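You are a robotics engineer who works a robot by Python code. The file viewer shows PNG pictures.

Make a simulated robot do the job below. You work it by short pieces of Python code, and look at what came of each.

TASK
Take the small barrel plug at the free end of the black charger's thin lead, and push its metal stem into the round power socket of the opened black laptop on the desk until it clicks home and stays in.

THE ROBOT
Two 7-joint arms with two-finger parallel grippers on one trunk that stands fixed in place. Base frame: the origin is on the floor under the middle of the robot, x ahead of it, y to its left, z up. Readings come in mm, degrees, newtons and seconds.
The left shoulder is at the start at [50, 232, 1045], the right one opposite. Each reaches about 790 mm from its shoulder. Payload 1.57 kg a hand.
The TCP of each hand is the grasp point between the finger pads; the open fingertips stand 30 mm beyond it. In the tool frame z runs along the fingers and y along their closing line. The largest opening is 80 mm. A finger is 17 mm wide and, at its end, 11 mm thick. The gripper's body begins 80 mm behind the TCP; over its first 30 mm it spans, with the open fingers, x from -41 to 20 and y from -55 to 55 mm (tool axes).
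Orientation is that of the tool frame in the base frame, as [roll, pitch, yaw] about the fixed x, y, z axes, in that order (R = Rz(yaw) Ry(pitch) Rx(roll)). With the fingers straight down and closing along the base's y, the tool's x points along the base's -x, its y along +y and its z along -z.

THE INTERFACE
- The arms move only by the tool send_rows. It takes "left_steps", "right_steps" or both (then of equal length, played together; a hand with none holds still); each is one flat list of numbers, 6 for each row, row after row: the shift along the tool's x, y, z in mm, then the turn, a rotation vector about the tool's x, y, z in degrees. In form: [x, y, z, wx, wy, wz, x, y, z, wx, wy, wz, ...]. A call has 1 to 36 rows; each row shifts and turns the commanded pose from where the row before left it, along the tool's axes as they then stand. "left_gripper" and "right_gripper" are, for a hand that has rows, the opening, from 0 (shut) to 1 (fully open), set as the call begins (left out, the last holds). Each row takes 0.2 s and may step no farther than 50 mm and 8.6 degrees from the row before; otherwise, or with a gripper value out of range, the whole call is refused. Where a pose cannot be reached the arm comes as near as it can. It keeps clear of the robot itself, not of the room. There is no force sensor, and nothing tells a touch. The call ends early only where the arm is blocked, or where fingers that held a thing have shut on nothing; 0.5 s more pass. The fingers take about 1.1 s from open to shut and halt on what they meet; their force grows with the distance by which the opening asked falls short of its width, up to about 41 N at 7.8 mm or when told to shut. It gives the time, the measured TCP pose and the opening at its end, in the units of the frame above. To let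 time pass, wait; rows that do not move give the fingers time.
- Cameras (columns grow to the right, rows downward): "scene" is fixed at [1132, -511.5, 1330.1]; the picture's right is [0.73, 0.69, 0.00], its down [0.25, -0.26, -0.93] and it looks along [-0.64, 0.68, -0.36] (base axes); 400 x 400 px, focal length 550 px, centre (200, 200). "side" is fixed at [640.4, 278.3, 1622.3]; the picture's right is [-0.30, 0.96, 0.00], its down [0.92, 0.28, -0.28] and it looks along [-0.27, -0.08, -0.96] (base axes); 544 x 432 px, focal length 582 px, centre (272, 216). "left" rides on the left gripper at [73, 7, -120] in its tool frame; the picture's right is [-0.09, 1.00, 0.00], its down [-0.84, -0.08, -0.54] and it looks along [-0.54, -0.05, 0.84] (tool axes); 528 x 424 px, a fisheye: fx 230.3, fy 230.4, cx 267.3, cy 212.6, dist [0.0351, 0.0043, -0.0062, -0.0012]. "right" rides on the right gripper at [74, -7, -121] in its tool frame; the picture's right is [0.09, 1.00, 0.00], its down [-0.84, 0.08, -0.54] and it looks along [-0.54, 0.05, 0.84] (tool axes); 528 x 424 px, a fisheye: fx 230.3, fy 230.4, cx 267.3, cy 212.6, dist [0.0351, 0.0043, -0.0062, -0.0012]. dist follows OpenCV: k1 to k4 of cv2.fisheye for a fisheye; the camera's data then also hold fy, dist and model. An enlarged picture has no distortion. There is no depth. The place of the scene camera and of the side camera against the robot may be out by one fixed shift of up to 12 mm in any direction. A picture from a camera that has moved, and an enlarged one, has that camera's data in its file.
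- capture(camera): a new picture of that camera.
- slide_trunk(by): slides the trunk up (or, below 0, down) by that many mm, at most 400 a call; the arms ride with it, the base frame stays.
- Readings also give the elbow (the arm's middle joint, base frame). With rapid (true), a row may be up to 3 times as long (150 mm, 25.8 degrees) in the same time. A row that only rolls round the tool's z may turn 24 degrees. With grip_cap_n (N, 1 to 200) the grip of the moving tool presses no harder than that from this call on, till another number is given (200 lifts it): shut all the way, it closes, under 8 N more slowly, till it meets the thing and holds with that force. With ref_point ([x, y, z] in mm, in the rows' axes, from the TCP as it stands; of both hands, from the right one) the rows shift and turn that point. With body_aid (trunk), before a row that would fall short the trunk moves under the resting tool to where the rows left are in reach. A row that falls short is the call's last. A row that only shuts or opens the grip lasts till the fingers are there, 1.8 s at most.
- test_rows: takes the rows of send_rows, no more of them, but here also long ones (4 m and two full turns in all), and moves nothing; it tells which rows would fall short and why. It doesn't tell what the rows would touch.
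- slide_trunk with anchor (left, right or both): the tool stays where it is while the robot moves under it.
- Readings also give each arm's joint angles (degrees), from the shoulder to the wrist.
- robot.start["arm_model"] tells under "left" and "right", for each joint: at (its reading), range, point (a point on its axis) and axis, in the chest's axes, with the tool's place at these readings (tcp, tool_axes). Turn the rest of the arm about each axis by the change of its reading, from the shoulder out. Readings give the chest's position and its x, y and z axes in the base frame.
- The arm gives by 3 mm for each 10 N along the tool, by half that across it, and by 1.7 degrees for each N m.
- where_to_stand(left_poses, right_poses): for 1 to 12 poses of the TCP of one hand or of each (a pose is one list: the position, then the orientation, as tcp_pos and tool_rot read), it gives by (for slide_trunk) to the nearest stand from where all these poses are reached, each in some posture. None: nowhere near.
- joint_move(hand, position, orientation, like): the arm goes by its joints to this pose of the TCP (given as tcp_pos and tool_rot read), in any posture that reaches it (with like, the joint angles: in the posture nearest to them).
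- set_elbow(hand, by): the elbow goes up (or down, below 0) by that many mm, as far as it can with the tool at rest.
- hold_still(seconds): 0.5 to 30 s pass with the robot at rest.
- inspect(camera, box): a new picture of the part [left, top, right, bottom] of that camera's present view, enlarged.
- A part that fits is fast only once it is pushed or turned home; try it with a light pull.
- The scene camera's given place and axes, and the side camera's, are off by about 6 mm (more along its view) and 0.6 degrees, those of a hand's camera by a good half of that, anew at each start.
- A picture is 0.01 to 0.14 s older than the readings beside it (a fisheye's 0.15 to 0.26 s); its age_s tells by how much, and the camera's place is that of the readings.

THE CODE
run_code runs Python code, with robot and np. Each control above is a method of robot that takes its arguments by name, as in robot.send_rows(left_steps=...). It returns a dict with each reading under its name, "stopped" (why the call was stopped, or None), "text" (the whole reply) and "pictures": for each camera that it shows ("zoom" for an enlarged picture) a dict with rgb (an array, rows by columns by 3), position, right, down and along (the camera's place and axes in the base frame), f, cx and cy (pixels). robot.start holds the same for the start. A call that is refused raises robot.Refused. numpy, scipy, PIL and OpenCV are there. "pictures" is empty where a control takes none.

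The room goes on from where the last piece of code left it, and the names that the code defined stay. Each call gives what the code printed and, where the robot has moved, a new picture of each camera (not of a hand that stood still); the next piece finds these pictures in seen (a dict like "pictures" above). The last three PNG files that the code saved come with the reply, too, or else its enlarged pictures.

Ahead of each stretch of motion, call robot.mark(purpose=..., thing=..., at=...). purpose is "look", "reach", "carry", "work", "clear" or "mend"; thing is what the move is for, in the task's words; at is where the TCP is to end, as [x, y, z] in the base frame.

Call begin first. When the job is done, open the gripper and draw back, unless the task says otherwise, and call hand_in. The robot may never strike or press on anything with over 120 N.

Request:
begin()

```text
The code runs in /workdir/runs/start0.
clock: 0.0
left_tcp_pos: [285.9, 334.7, 1083.7]
left_tool_rot: [180.0, 0.0, -179.9]
left_opening: 80.0
left_joint angles: [8.6, 126.4, 21.9, 111.9, 136.0, -100.7, 31.0]
left_elbow: [40.0, 468.3, 1230.0]
right_tcp_pos: [348.0, -0.7, 1069.0]
right_tool_rot: [179.9, 0.1, 180.0]
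right_opening: 79.9
right_joint angles: [121.3, 11.5, -81.3, 88.4, -58.8, 104.1, -96.7]
right_elbow: [298.3, -269.4, 1201.1]
trunk travel left (down, up): [-214.0, 229.0]
chest position: [-0.3, 0.7, 1044.5]
chest axes: [[1.0, 0.0004, 0.0], [-0.0004, 1.0, 0.0], [0.0, 0.0, 1.0]]
at 0 s; pictures: scene, right, left, side
```

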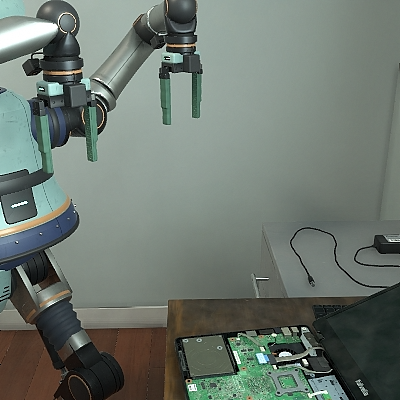

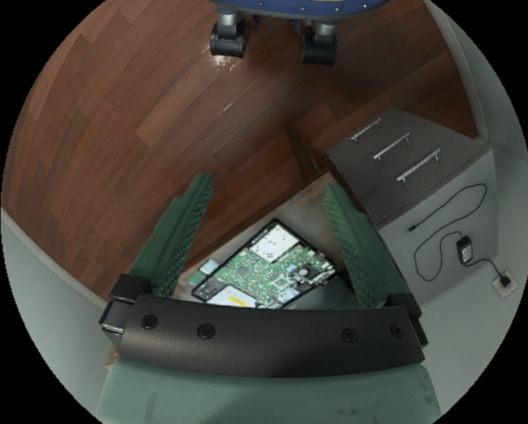

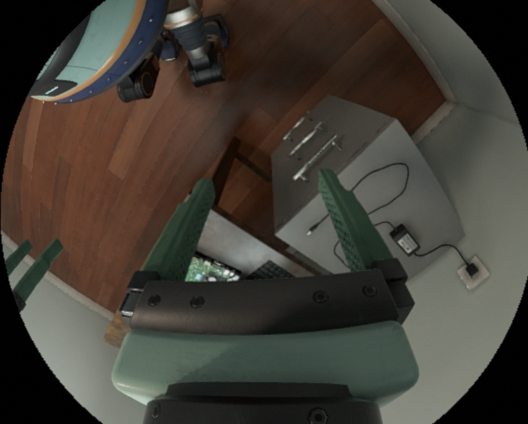

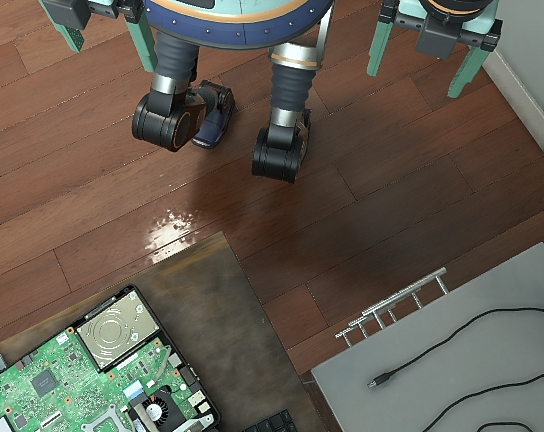

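```python
print(robot.start.keys())
for k,v in robot.start['pictures'].items():
    print(k,{a:b for a,b in v.items() if a!='rgb'})
print(robot.start['arm_model'])
a=robot.inspect(camera='side',box=[340,340,430,412])
b=robot.inspect(camera='side',box=[140,330,260,432])
c=robot.inspect(camera='scene',box=[240,290,340,390])
print(a['text'])
for r in (a,b,c):
    v=r['pictures']['zoom'];print(v['rgb'].shape,{a:b for a,b in v.items() if a!='rgb'})
```

```text
dict_keys(['stopped', 'text', 'clock', 'left_tcp_pos', 'left_tool_rot', 'left_opening', 'left_joint angles', 'left_elbow', 'right_tcp_pos', 'right_tool_rot', 'right_opening', 'right_joint angles', 'right_elbow', 'trunk travel left (down, up)', 'chest position', 'chest axes', 'pictures', 'arm_model'])
scene {'position': array([1132. , -511.5, 1330.1]), 'right': array([0.7255, 0.6882, 0.    ]), 'down': array([ 0.2458, -0.2591, -0.9341]), 'along': array([-0.6429,  0.6776, -0.3571]), 'f': 549.5, 'cx': 200.0, 'cy': 200.0, 'age_s': 0.096}
right {'position': array([ 273.8,   -7.1, 1190.7]), 'right': array([-0.0911,  0.9958,  0.0025]), 'down': array([0.8366, 0.0751, 0.5426]), 'along': array([ 0.5401,  0.0515, -0.8401]), 'f': 230.3, 'cx': 267.3, 'cy': 212.6, 'fy': 230.4, 'dist': array([ 0.0351,  0.0043, -0.0062, -0.0012]), 'model': 'fisheye', 'age_s': 0.2}
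left {'position': array([ 212.3,  339.4, 1203.7]), 'right': array([9.050e-02, 9.959e-01, 6.000e-04]), 'down': array([ 0.8376, -0.0765,  0.541 ]), 'along': array([ 0.5388, -0.0484, -0.8411]), 'f': 230.3, 'cx': 267.3, 'cy': 212.6, 'fy': 230.4, 'dist': array([ 0.0351,  0.0043, -0.0062, -0.0012]), 'model': 'fisheye', 'age_s': 0.175}
side {'position': array([ 640.4,  278.3, 1622.3]), 'right': array([-0.2951,  0.9555,  0.    ]), 'down': array([ 0.9172,  0.2832, -0.2803]), 'along': array([-0.2678, -0.0827, -0.9599]), 'f': 582.5, 'cx': 272.0, 'cy': 216.0, 'age_s': 0.066}
{'left': {'at': [8.63, 126.38, 21.92, 111.91, 136.02, -100.71, 31.01], 'range': [[-66.0, 170.0], [-23.0, 147.0], [-147.0, 147.0], [2.0, 144.0], [-164.0, 164.0], [-115.0, 115.0], [-172.0, 172.0]], 'point': [[50.0, 167.7, 0.0], [50.0, 232.1, 0.0], [42.1, 303.2, 51.8], [41.2, 464.8, 181.4], [122.9, 431.9, 212.5], [286.2, 333.8, 248.6], [286.2, 333.8, 193.6]], 'axis': [[0.0, -1.0, 0.0], [0.9887, 0.0, 0.15], [0.089, -0.8051, -0.5865], [0.4812, 0.5503, -0.6824], [-0.8423, 0.5059, -0.186], [-0.5149, -0.8572, 0.0002], [0.0, 0.0002, 1.0]], 'slides': [False, False, False, False, False, False, False], 'tcp': [286.2, 333.8, 38.6], 'tool_axes': [[-1.0, -0.0003, 0.0], [-0.0003, 1.0, -0.0002], [0.0, -0.0002, -1.0]]}, 'right': {'at': [121.28, 11.52, -81.31, 88.4, -58.84, 104.12, -96.68], 'range': [[-66.0, 170.0], [-23.0, 147.0], [-147.0, 147.0], [2.0, 144.0], [-164.0, 164.0], [-115.0, 115.0], [-172.0, 172.0]], 'point': [[50.0, -167.7, 0.0], [50.0, -232.1, 0.0], [124.0, -249.7, 44.9], [298.4, -271.5, 154.4], [325.5, -188.3, 186.9], [347.5, -1.7, 234.5], [347.6, -1.6, 179.5]], 'axis': [[0.0, -1.0, 0.0], [0.5192, 0.0, -0.8547], [0.8375, -0.1997, 0.5087], [-0.539, -0.1481, 0.8292], [0.1136, 0.9626, 0.2458], [-0.9931, 0.1174, -0.0006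], [0.0008, 0.0019, -1.0]], 'slides': [False, False, False, False, False, False, False], 'tcp': [347.7, -1.3, 24.5], 'tool_axes': [[-1.0, 0.001, -0.0008], [0.001, 1.0, 0.0019], [0.0008, 0.0019, -1.0]]}}
6.00 times; it has an f, cx and cy of its own
(432, 544, 3) {'position': array([ 640.4,  278.3, 1622.3]), 'right': array([-0.2951,  0.9555,  0.    ]), 'down': array([ 0.9172,  0.2832, -0.2803]), 'along': array([-0.2678, -0.0827, -0.9599]), 'f': 3495.3, 'cx': -406.0, 'cy': -744.0, 'age_s': 0.066}
(432, 544, 3) {'position': array([ 640.4,  278.3, 1622.3]), 'right': array([-0.2951,  0.9555,  0.    ]), 'down': array([ 0.9172,  0.2832, -0.2803]), 'along': array([-0.2678, -0.0827, -0.9599]), 'f': 2467.2, 'cx': 576.9, 'cy': -482.8, 'age_s': 0.066}
(400, 400, 3) {'position': array([1132. , -511.5, 1330.1]), 'right': array([0.7255, 0.6882, 0.    ]), 'down': array([ 0.2458, -0.2591, -0.9341]), 'along': array([-0.6429,  0.6776, -0.3571]), 'f': 2198.0, 'cx': -160.0, 'cy': -360.0, 'age_s': 0.096}
at 0 s; pictures: 002_zoom.png, 003_zoom.png, 004_zoom.png
```

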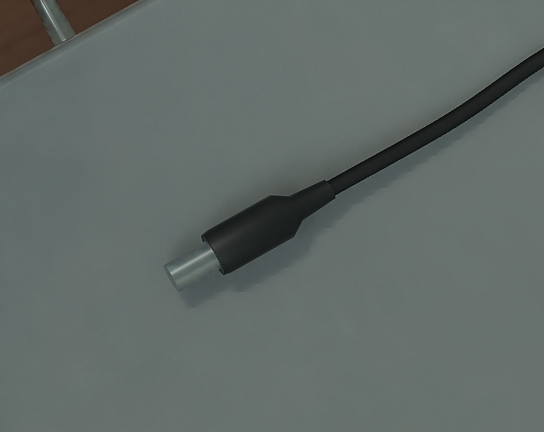

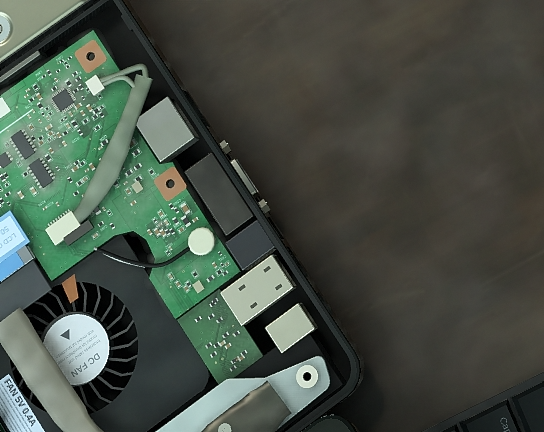

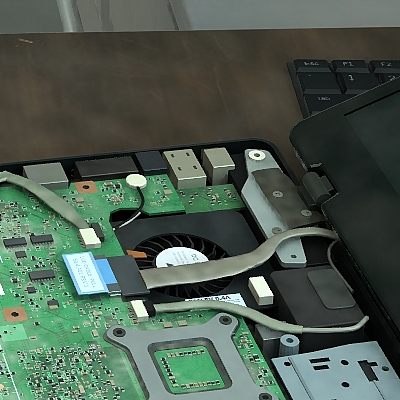

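```python
a=robot.inspect(camera='left',box=[180,230,270,300])
b=robot.inspect(camera='right',box=[190,200,370,330])
c=robot.inspect(camera='right',box=[390,160,528,310])
```

```text
at 0 s; pictures: 005_zoom.png, 006_zoom.png, 007_zoom.png
```

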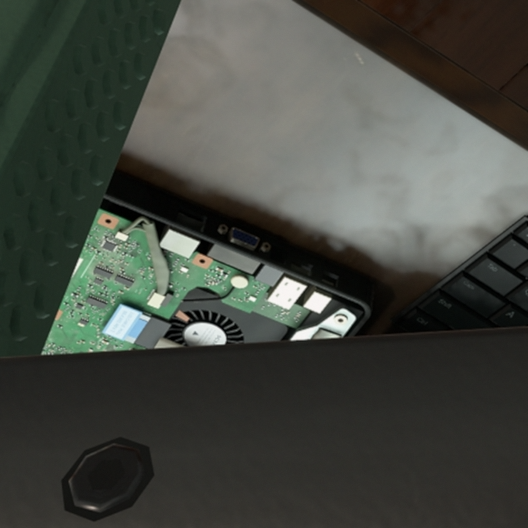

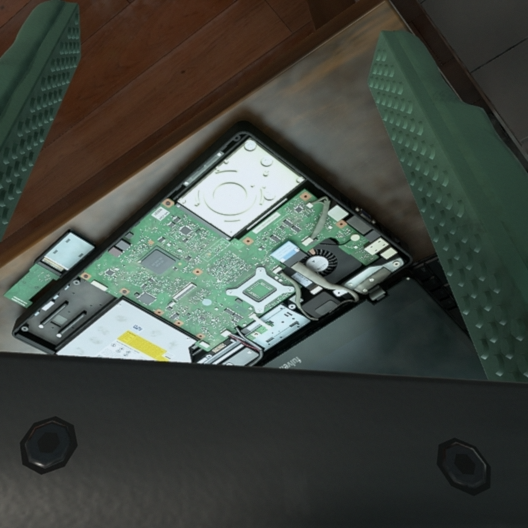

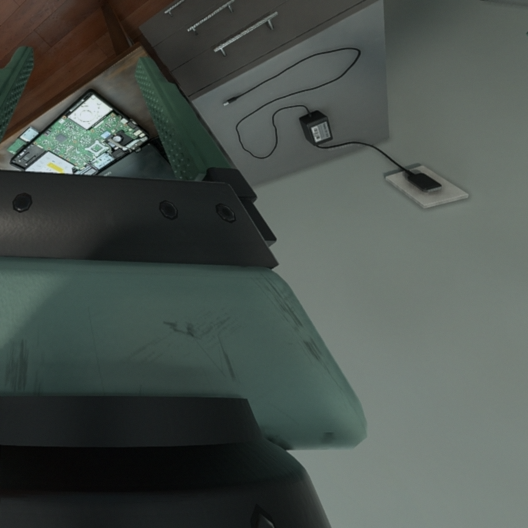

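```python
import cv2
from PIL import Image
from scipy.spatial.transform import Rotation as Rot
np.set_printoptions(precision=3,suppress=True)
def zoom(cam,box): return robot.inspect(camera=cam,box=[int(round(x)) for x in box])['pictures']['zoom']
def save(p,name,gamma=1.0,scale=2,crop=None):
    im=p['rgb'].astype(float)/255
    if crop is not None: im=im[crop[1]:crop[3],crop[0]:crop[2]]
    im=(np.clip(im,0,1)**gamma*255).astype(np.uint8)
    im=cv2.resize(im,None,fx=scale,fy=scale,interpolation=cv2.INTER_CUBIC)
    Image.fromarray(im).save(name)
def ray(p,u,v):
    if p.get('model')=='fisheye':
        K=np.array([[p['f'],0,p['cx']],[0,p['fy'],p['cy']],[0,0,1.]])
        x,y=cv2.fisheye.undistortPoints(np.array([[[u,v]]],float),K,np.array(p['dist'],float))[0,0]
    else:
        x=(u-p['cx'])/p['f'];y=(v-p['cy'])/p.get('fy',p['f'])
    d=x*np.array(p['right'])+y*np.array(p['down'])+np.array(p['along'])
    return np.array(p['position'],float),d/np.linalg.norm(d)
def proj(p,X):
    d=np.array(X,float)-p['position'];c=np.array([d@p['right'],d@p['down'],d@p['along']])
    if p.get('model')=='fisheye':
        r=np.hypot(c[0],c[1]);th=np.arctan2(r,c[2]);k=p['dist']
        td=th*(1+k[0]*th**2+k[1]*th**4+k[2]*th**6+k[3]*th**8)
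        return np.array([p['cx']+p['f']*td*c[0]/r,p['cy']+p['fy']*td*c[1]/r])
    return np.array([p['cx']+p['f']*c[0]/c[2],p['cy']+p.get('fy',p['f'])*c[1]/c[2]])
def tri(*rays):
    A=np.zeros((3,3));b=np.zeros(3)
    for o,d in rays:
        M=np.eye(3)-np.outer(d,d);A+=M;b+=M@o
    X=np.linalg.solve(A,b)
    return X,[round(float(np.linalg.norm(np.cross(X-o,d))),2) for o,d in rays]
def onz(r,z):
    o,d=r;return o+d*(z-o[2])/d[2]
L1=zoom('left',[205,255,249,290]); save(L1,'a.png',0.5)
L2=zoom('left',[290,205,340,250]); save(L2,'b.png',0.8)
R2=zoom('right',[395,205,435,245]); save(R2,'c.png',0.8)
for p in (L1,L2,R2): print(p['rgb'].shape,{a:b for a,b in p.items() if a!='rgb'})
```

```text
(528, 528, 3) {'position': array([ 212.3,  339.4, 1203.7]), 'right': array([0.09 , 0.996, 0.001]), 'down': array([ 0.838, -0.076,  0.541]), 'along': array([ 0.539, -0.048, -0.841]), 'f': 1969.7, 'cx': 625.4, 'cy': -269.6, 'age_s': 0.175}
(528, 528, 3) {'position': array([ 212.3,  339.4, 1203.7]), 'right': array([0.09 , 0.996, 0.001]), 'down': array([ 0.838, -0.076,  0.541]), 'along': array([ 0.539, -0.048, -0.841]), 'f': 1969.7, 'cx': -156.9, 'cy': 131.3, 'age_s': 0.175}
(528, 528, 3) {'position': array([ 273.8,   -7.1, 1190.7]), 'right': array([-0.091,  0.996,  0.003]), 'down': array([0.837, 0.075, 0.543]), 'along': array([ 0.54 ,  0.051, -0.84 ]), 'f': 1969.7, 'cx': -1200.6, 'cy': 136.1, 'age_s': 0.2}
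at 0 s; pictures: a.png, b.png, c.png
```

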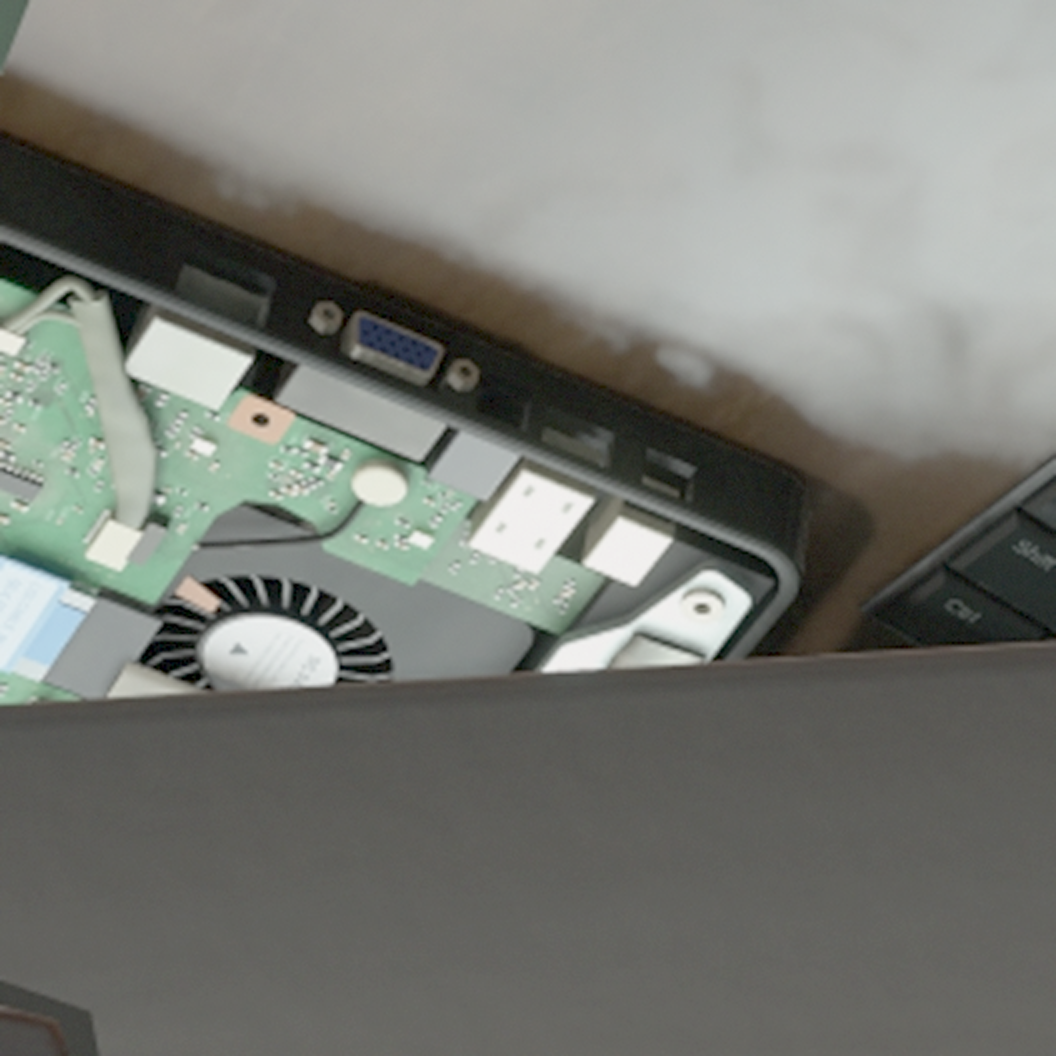

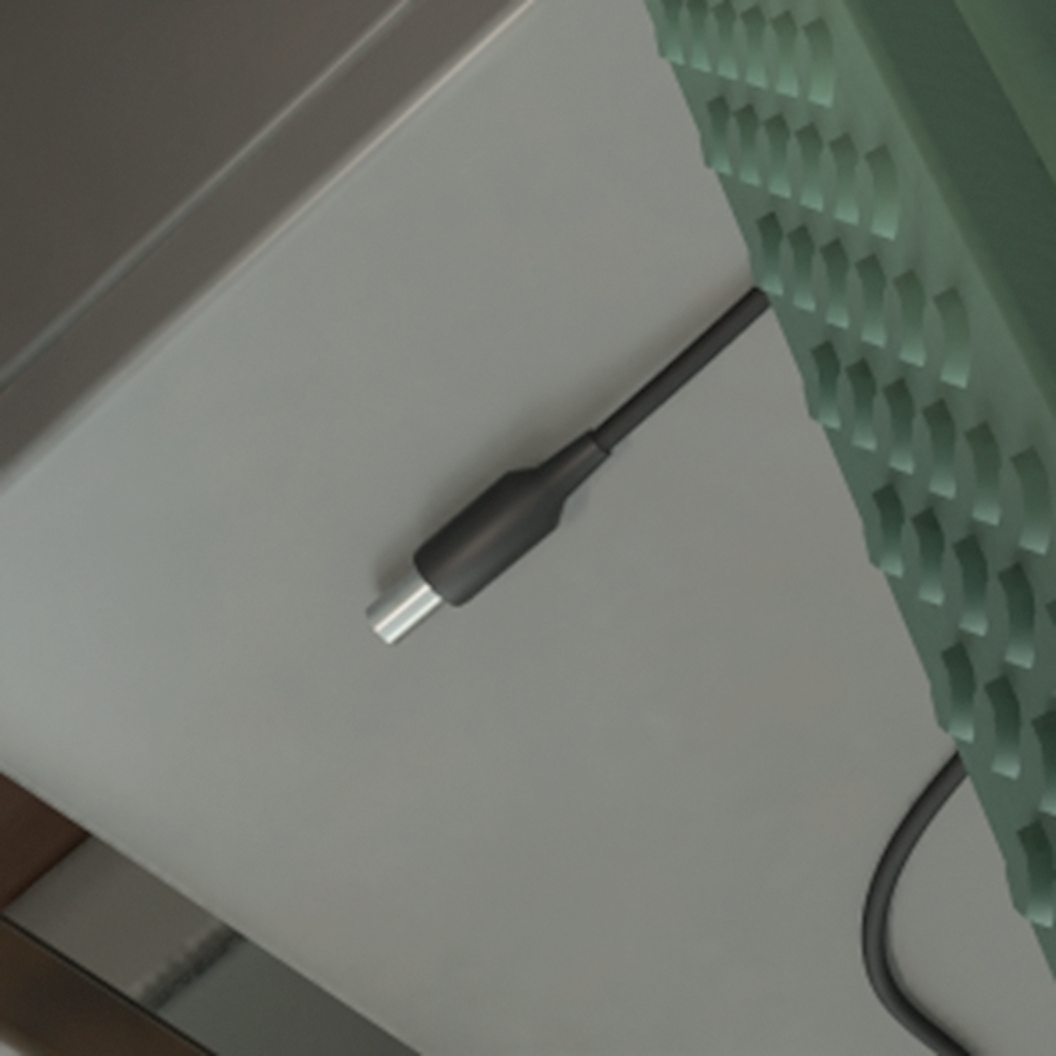

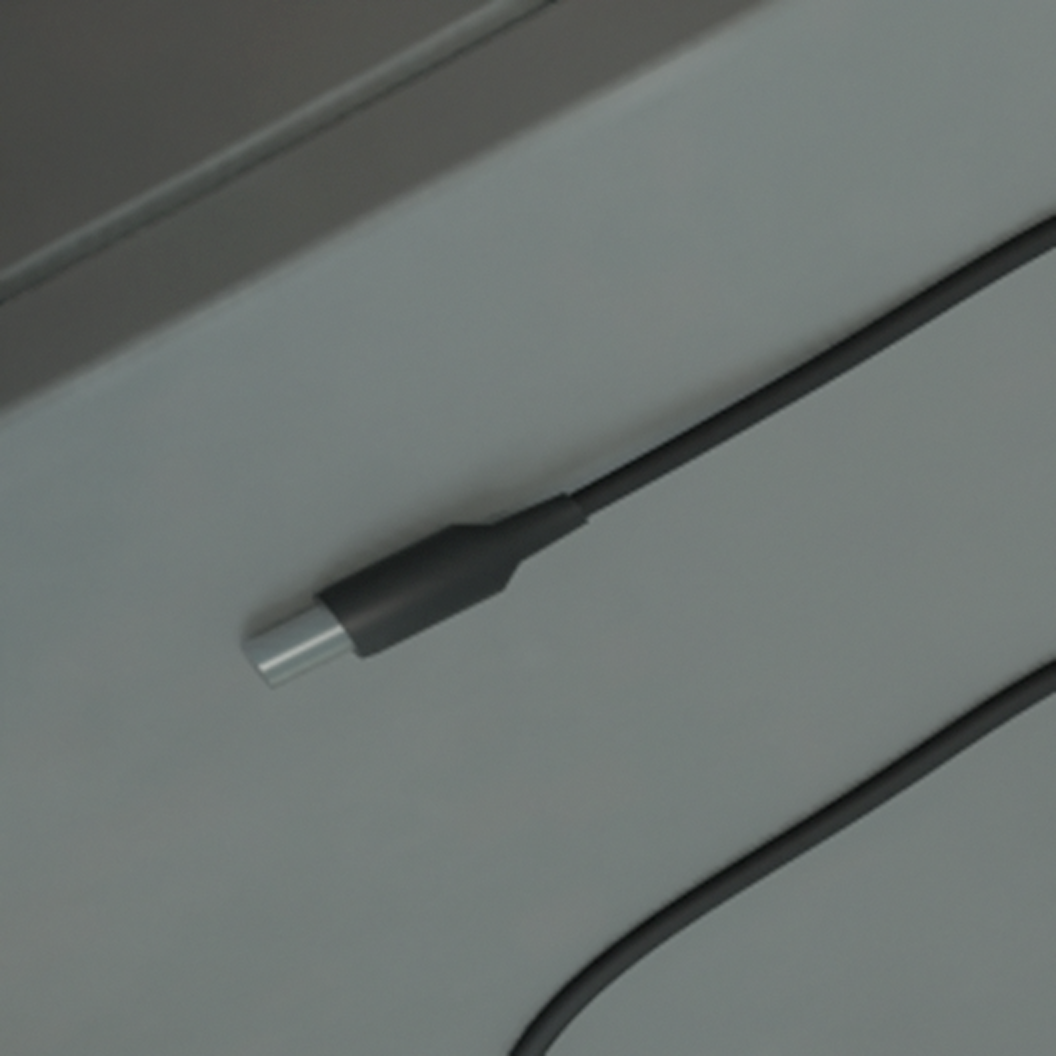

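```python
S1=zoom('side',[150,350,240,422]); save(S1,'a.png',0.7)
S2=zoom('side',[340,340,430,412]); 
C2=zoom('scene',[280,250,346,316]); save(C2,'b.png',0.8)
R1=zoom('right',[300,248,344,292]); save(R1,'c.png',0.7)
```

```text
at 0 s; pictures: a.png, b.png, c.png
```

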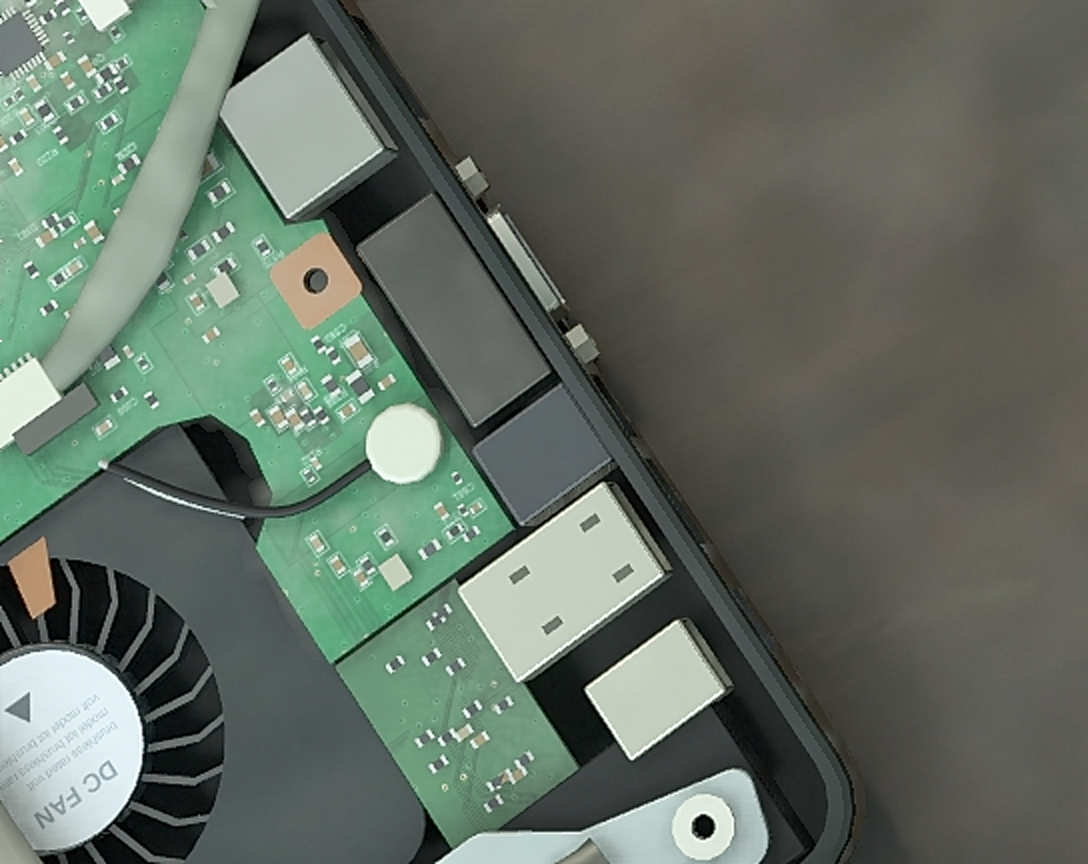

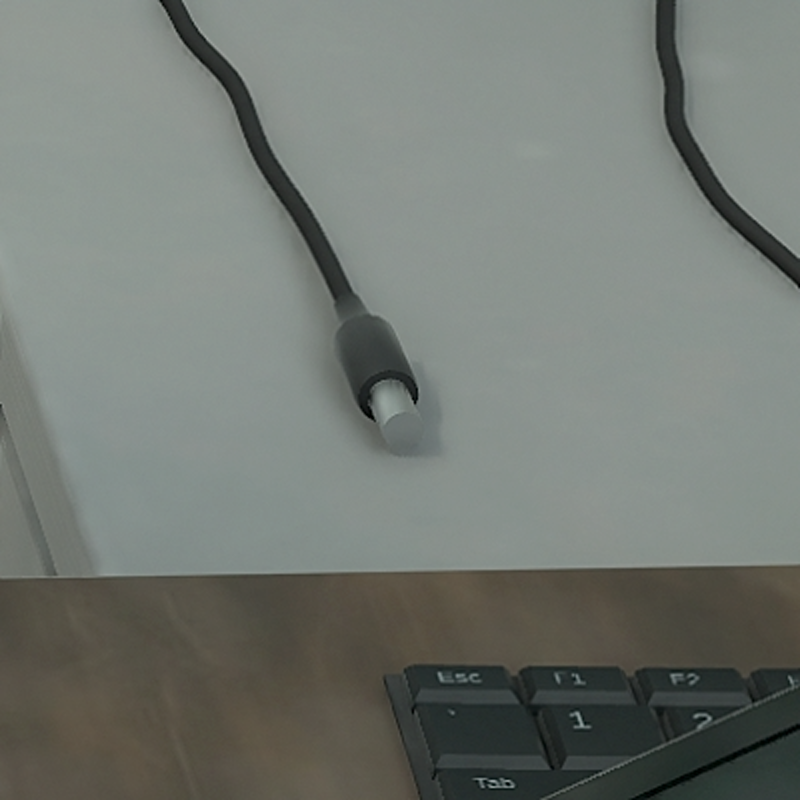

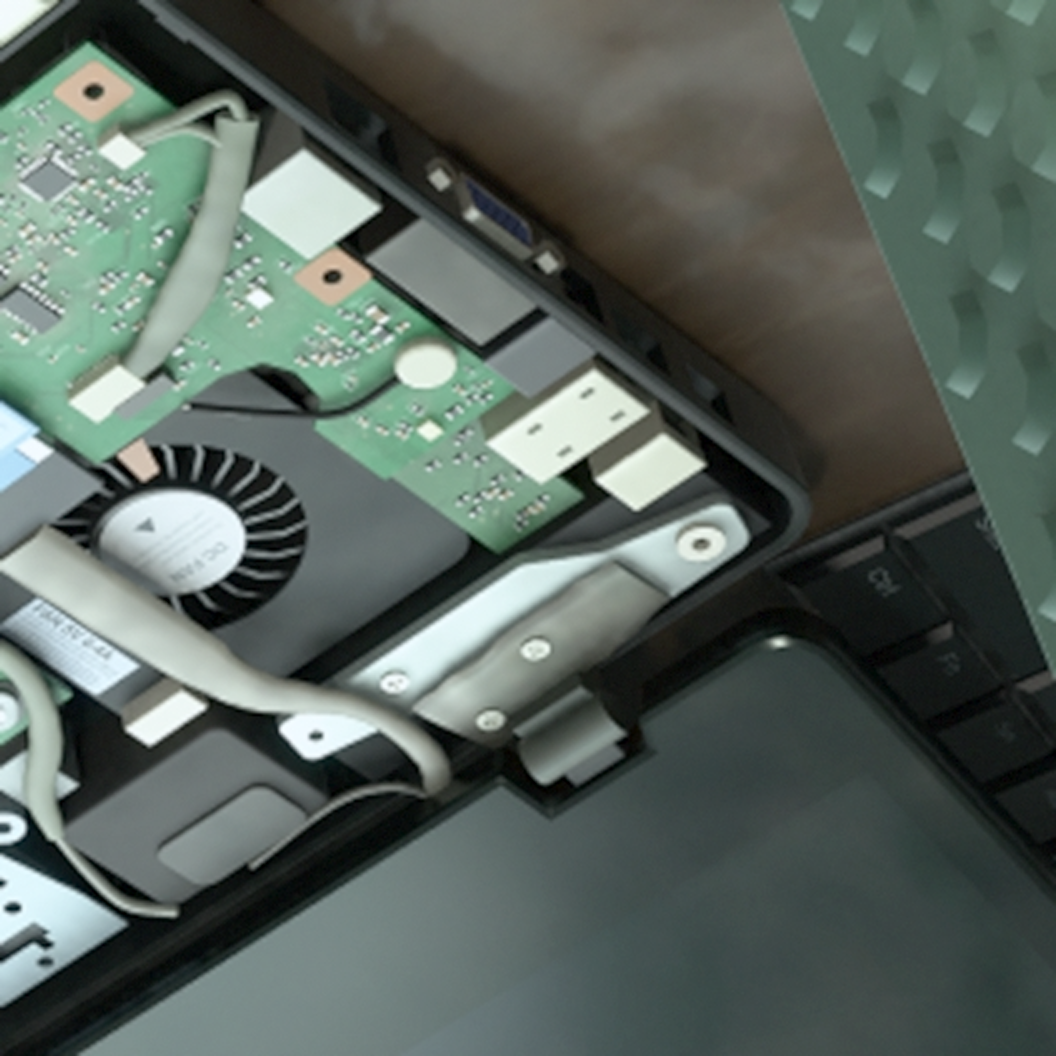

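```python
C1=zoom('scene',[244,310,310,376]); save(C1,'a.png',0.7)
def r2(p,u,v): return ray(p,u/2,v/2)
print('tip',tri(r2(L2,379,629),r2(R2,260,665),ray(S2,174,277),r2(C2,403,432)))
print('tip LR',tri(r2(L2,379,629),r2(R2,260,665)))
print('relief end',tri(r2(L2,601,441),r2(R2,577,506),ray(S2,331,189),r2(C2,347,302)))
print('relief LR',tri(r2(L2,601,441),r2(R2,577,506)))
print('screw',tri(r2(L1,703,607),r2(R1,701,544),r2(S1,703,826)))
print('screwLR',tri(r2(L1,703,607),r2(R1,701,544)))
print('copper',tri(r2(L1,261,419),r2(R1,333,276),r2(S1,315,280)))
print('copperLR',tri(r2(L1,261,419),r2(R1,333,276)))
S3=zoom('side',[150,220,420,432]); save(S3,'b.png',0.7)
C3=zoom('scene',[250,210,400,360]); save(C3,'c.png',0.7)
```

```text
tip (array([595.004, 412.586, 734.705]), [6.06, 5.2, 3.87, 2.43])
tip LR (array([590.87 , 410.648, 739.068]), [5.34, 5.34])
relief end (array([562.86 , 444.357, 735.395]), [6.34, 4.94, 4.54, 2.75])
relief LR (array([559.518, 442.786, 738.616]), [5.44, 5.44])
screw (array([706.648, 207.658, 774.145]), [7.2, 6.57, 1.1])
screwLR (array([703.266, 207.622, 776.724]), [6.78, 6.78])
copper (array([663.121, 143.851, 768.464]), [6.66, 6.12, 1.04])
copperLR (array([660.541, 144.242, 770.611]), [6.31, 6.31])
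at 0 s; pictures: a.png, b.png, c.png
```

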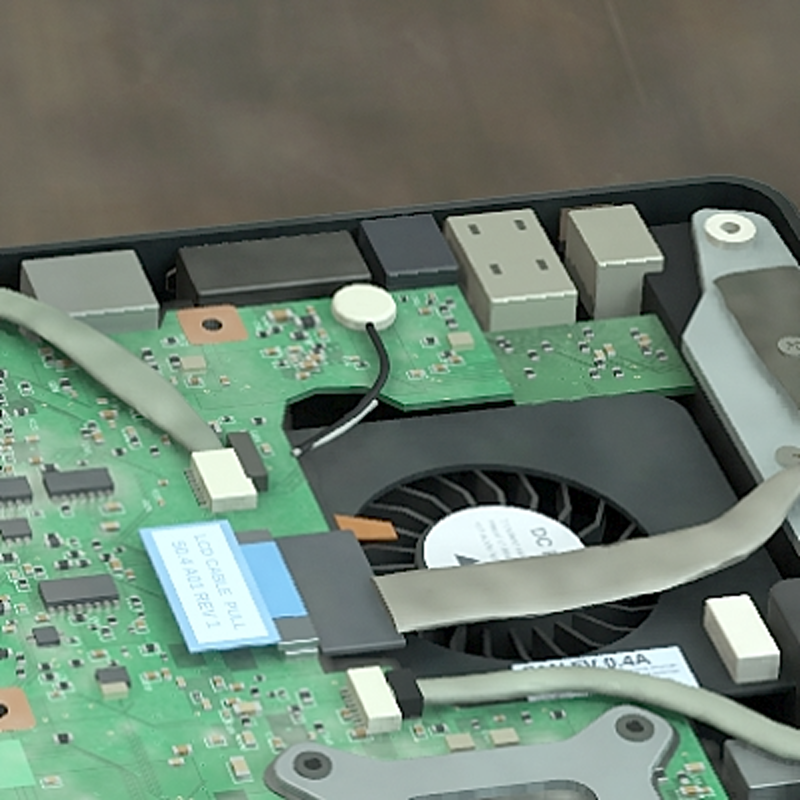

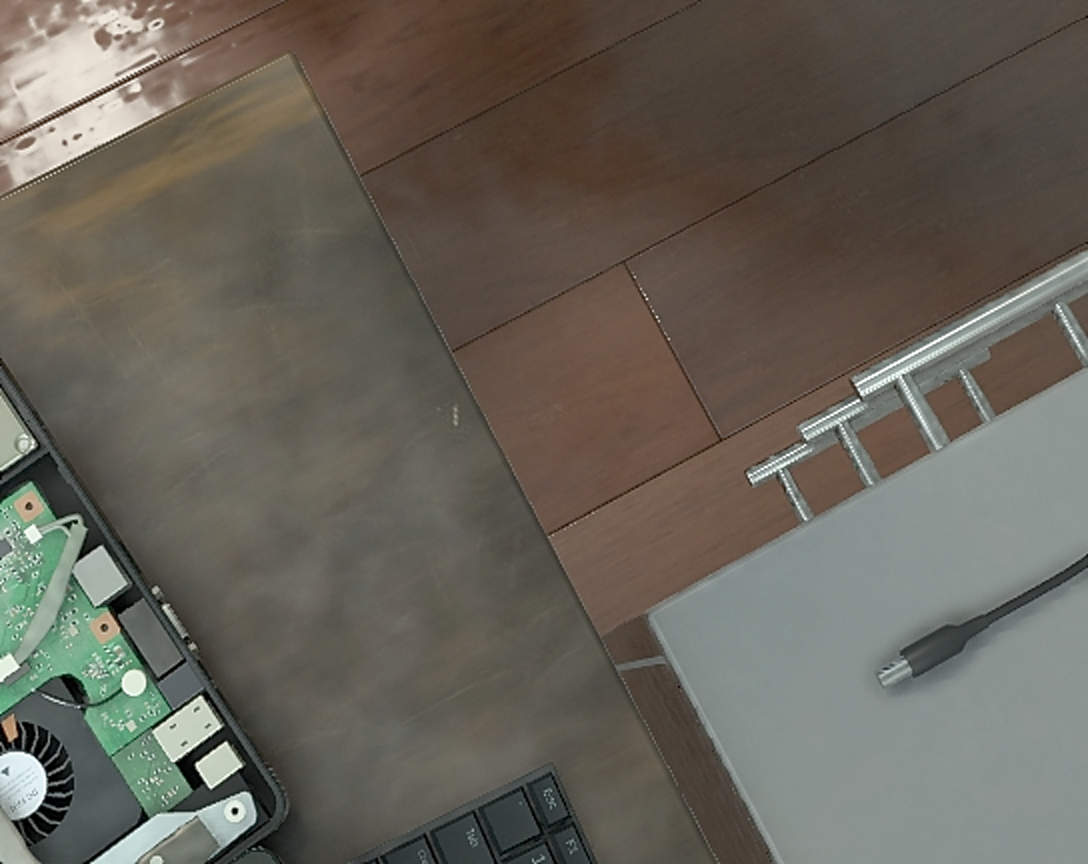

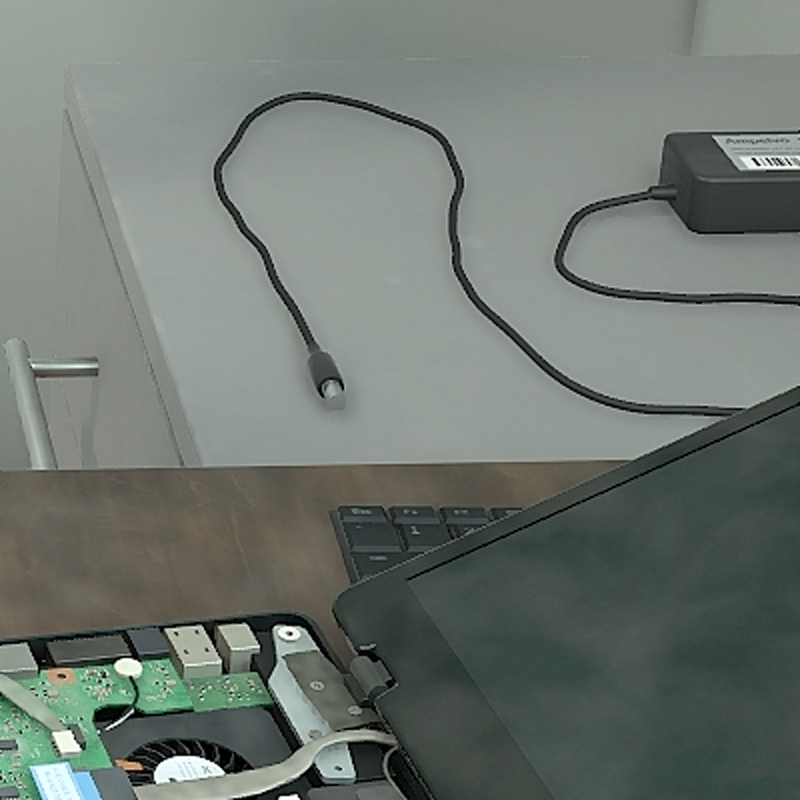

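```python
F1=zoom('scene',[150,64,216,130]); save(F1,'a.png',0.7)
F2=zoom('side',[355,10,495,120]); save(F2,'b.png',0.7)
F3=zoom('left',[180,130,360,270]); save(F3,'c.png',0.7)
```

```text
at 0 s; pictures: a.png, b.png, c.png
```

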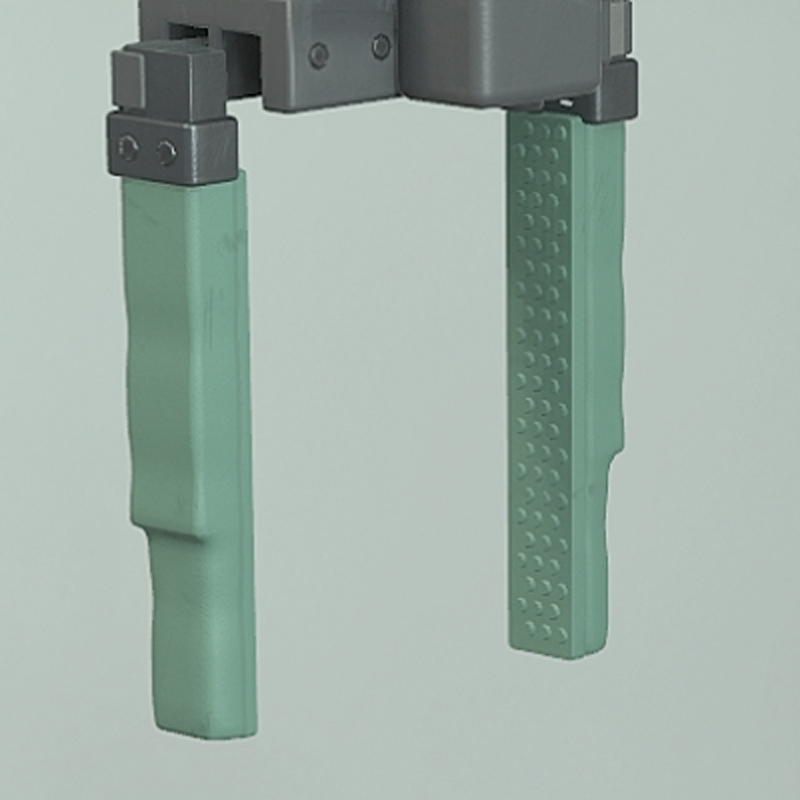

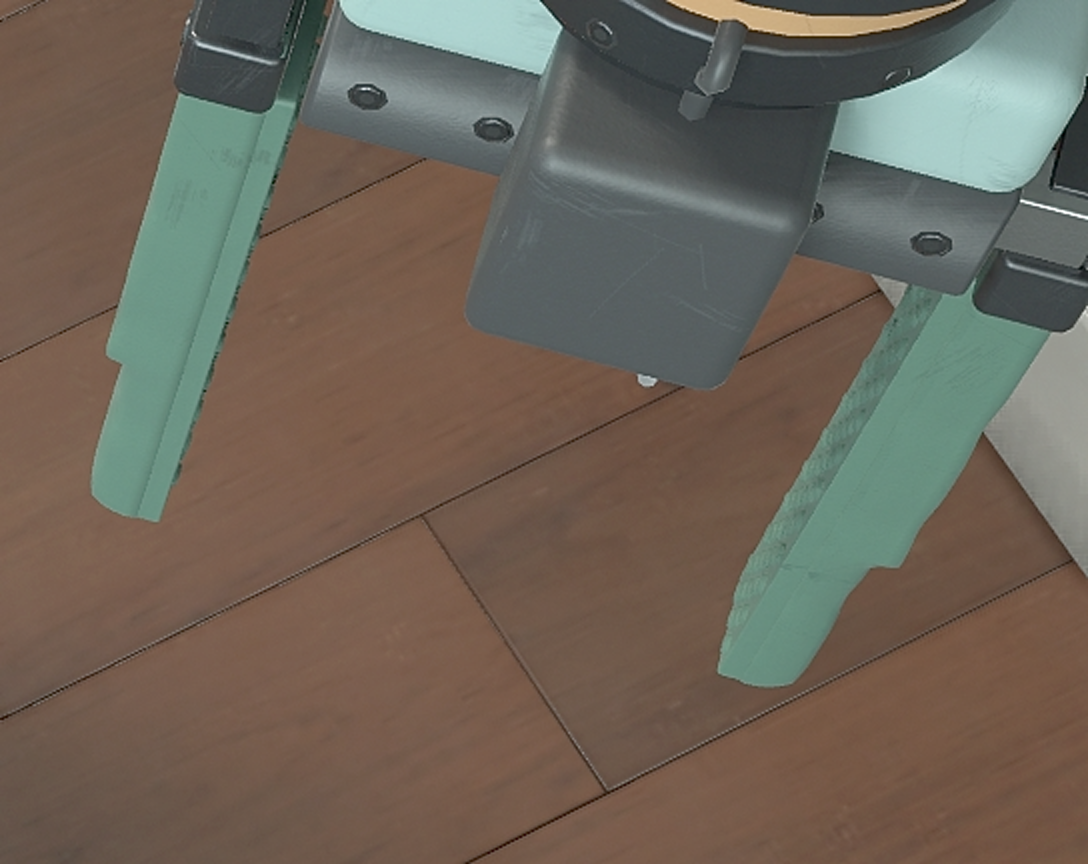

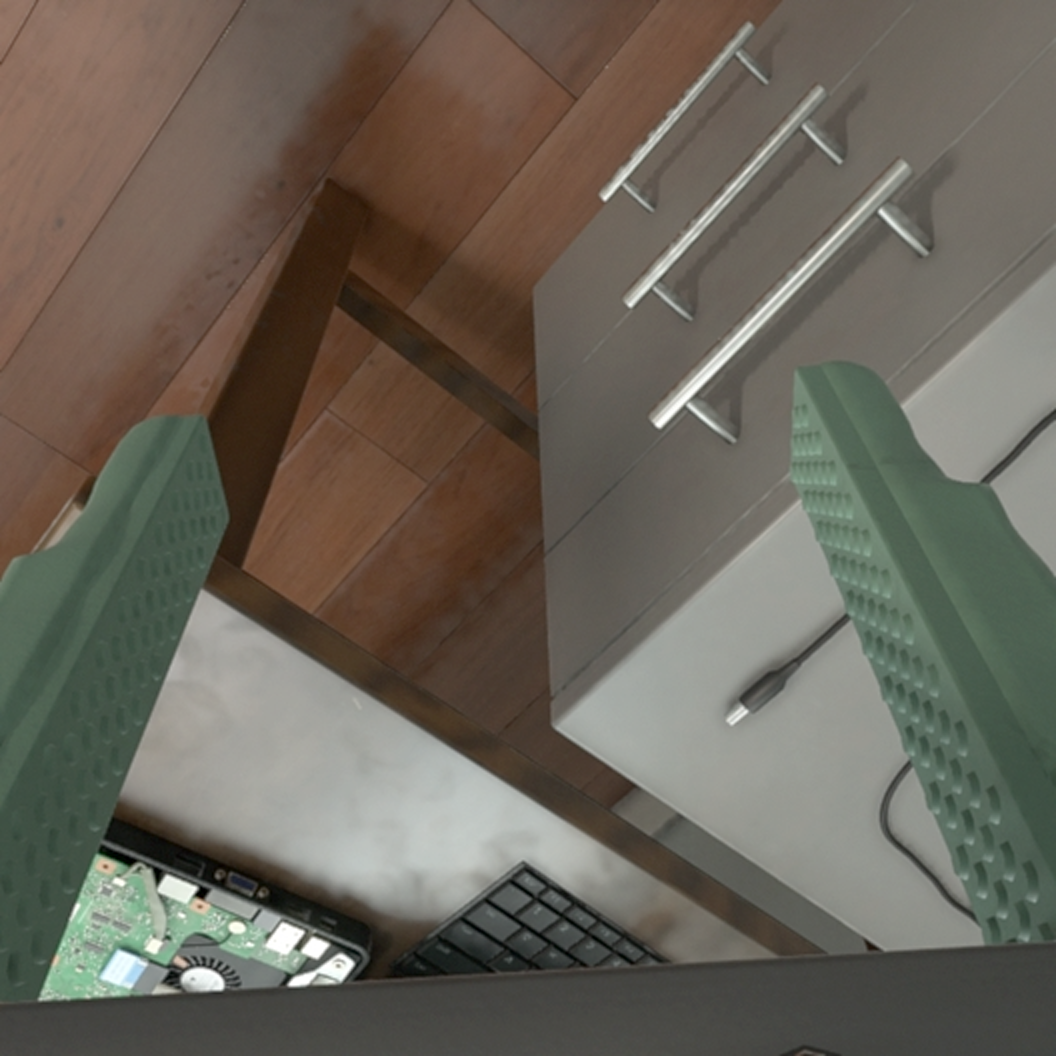

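```python
G1=zoom('scene',[36,112,102,178]); save(G1,'a.png',0.7)
G2=zoom('side',[50,0,175,100]); save(G2,'b.png',0.7)
G3=zoom('right',[180,130,360,270]); save(G3,'c.png',0.7)
```

```text
at 0 s; pictures: a.png, b.png, c.png
```

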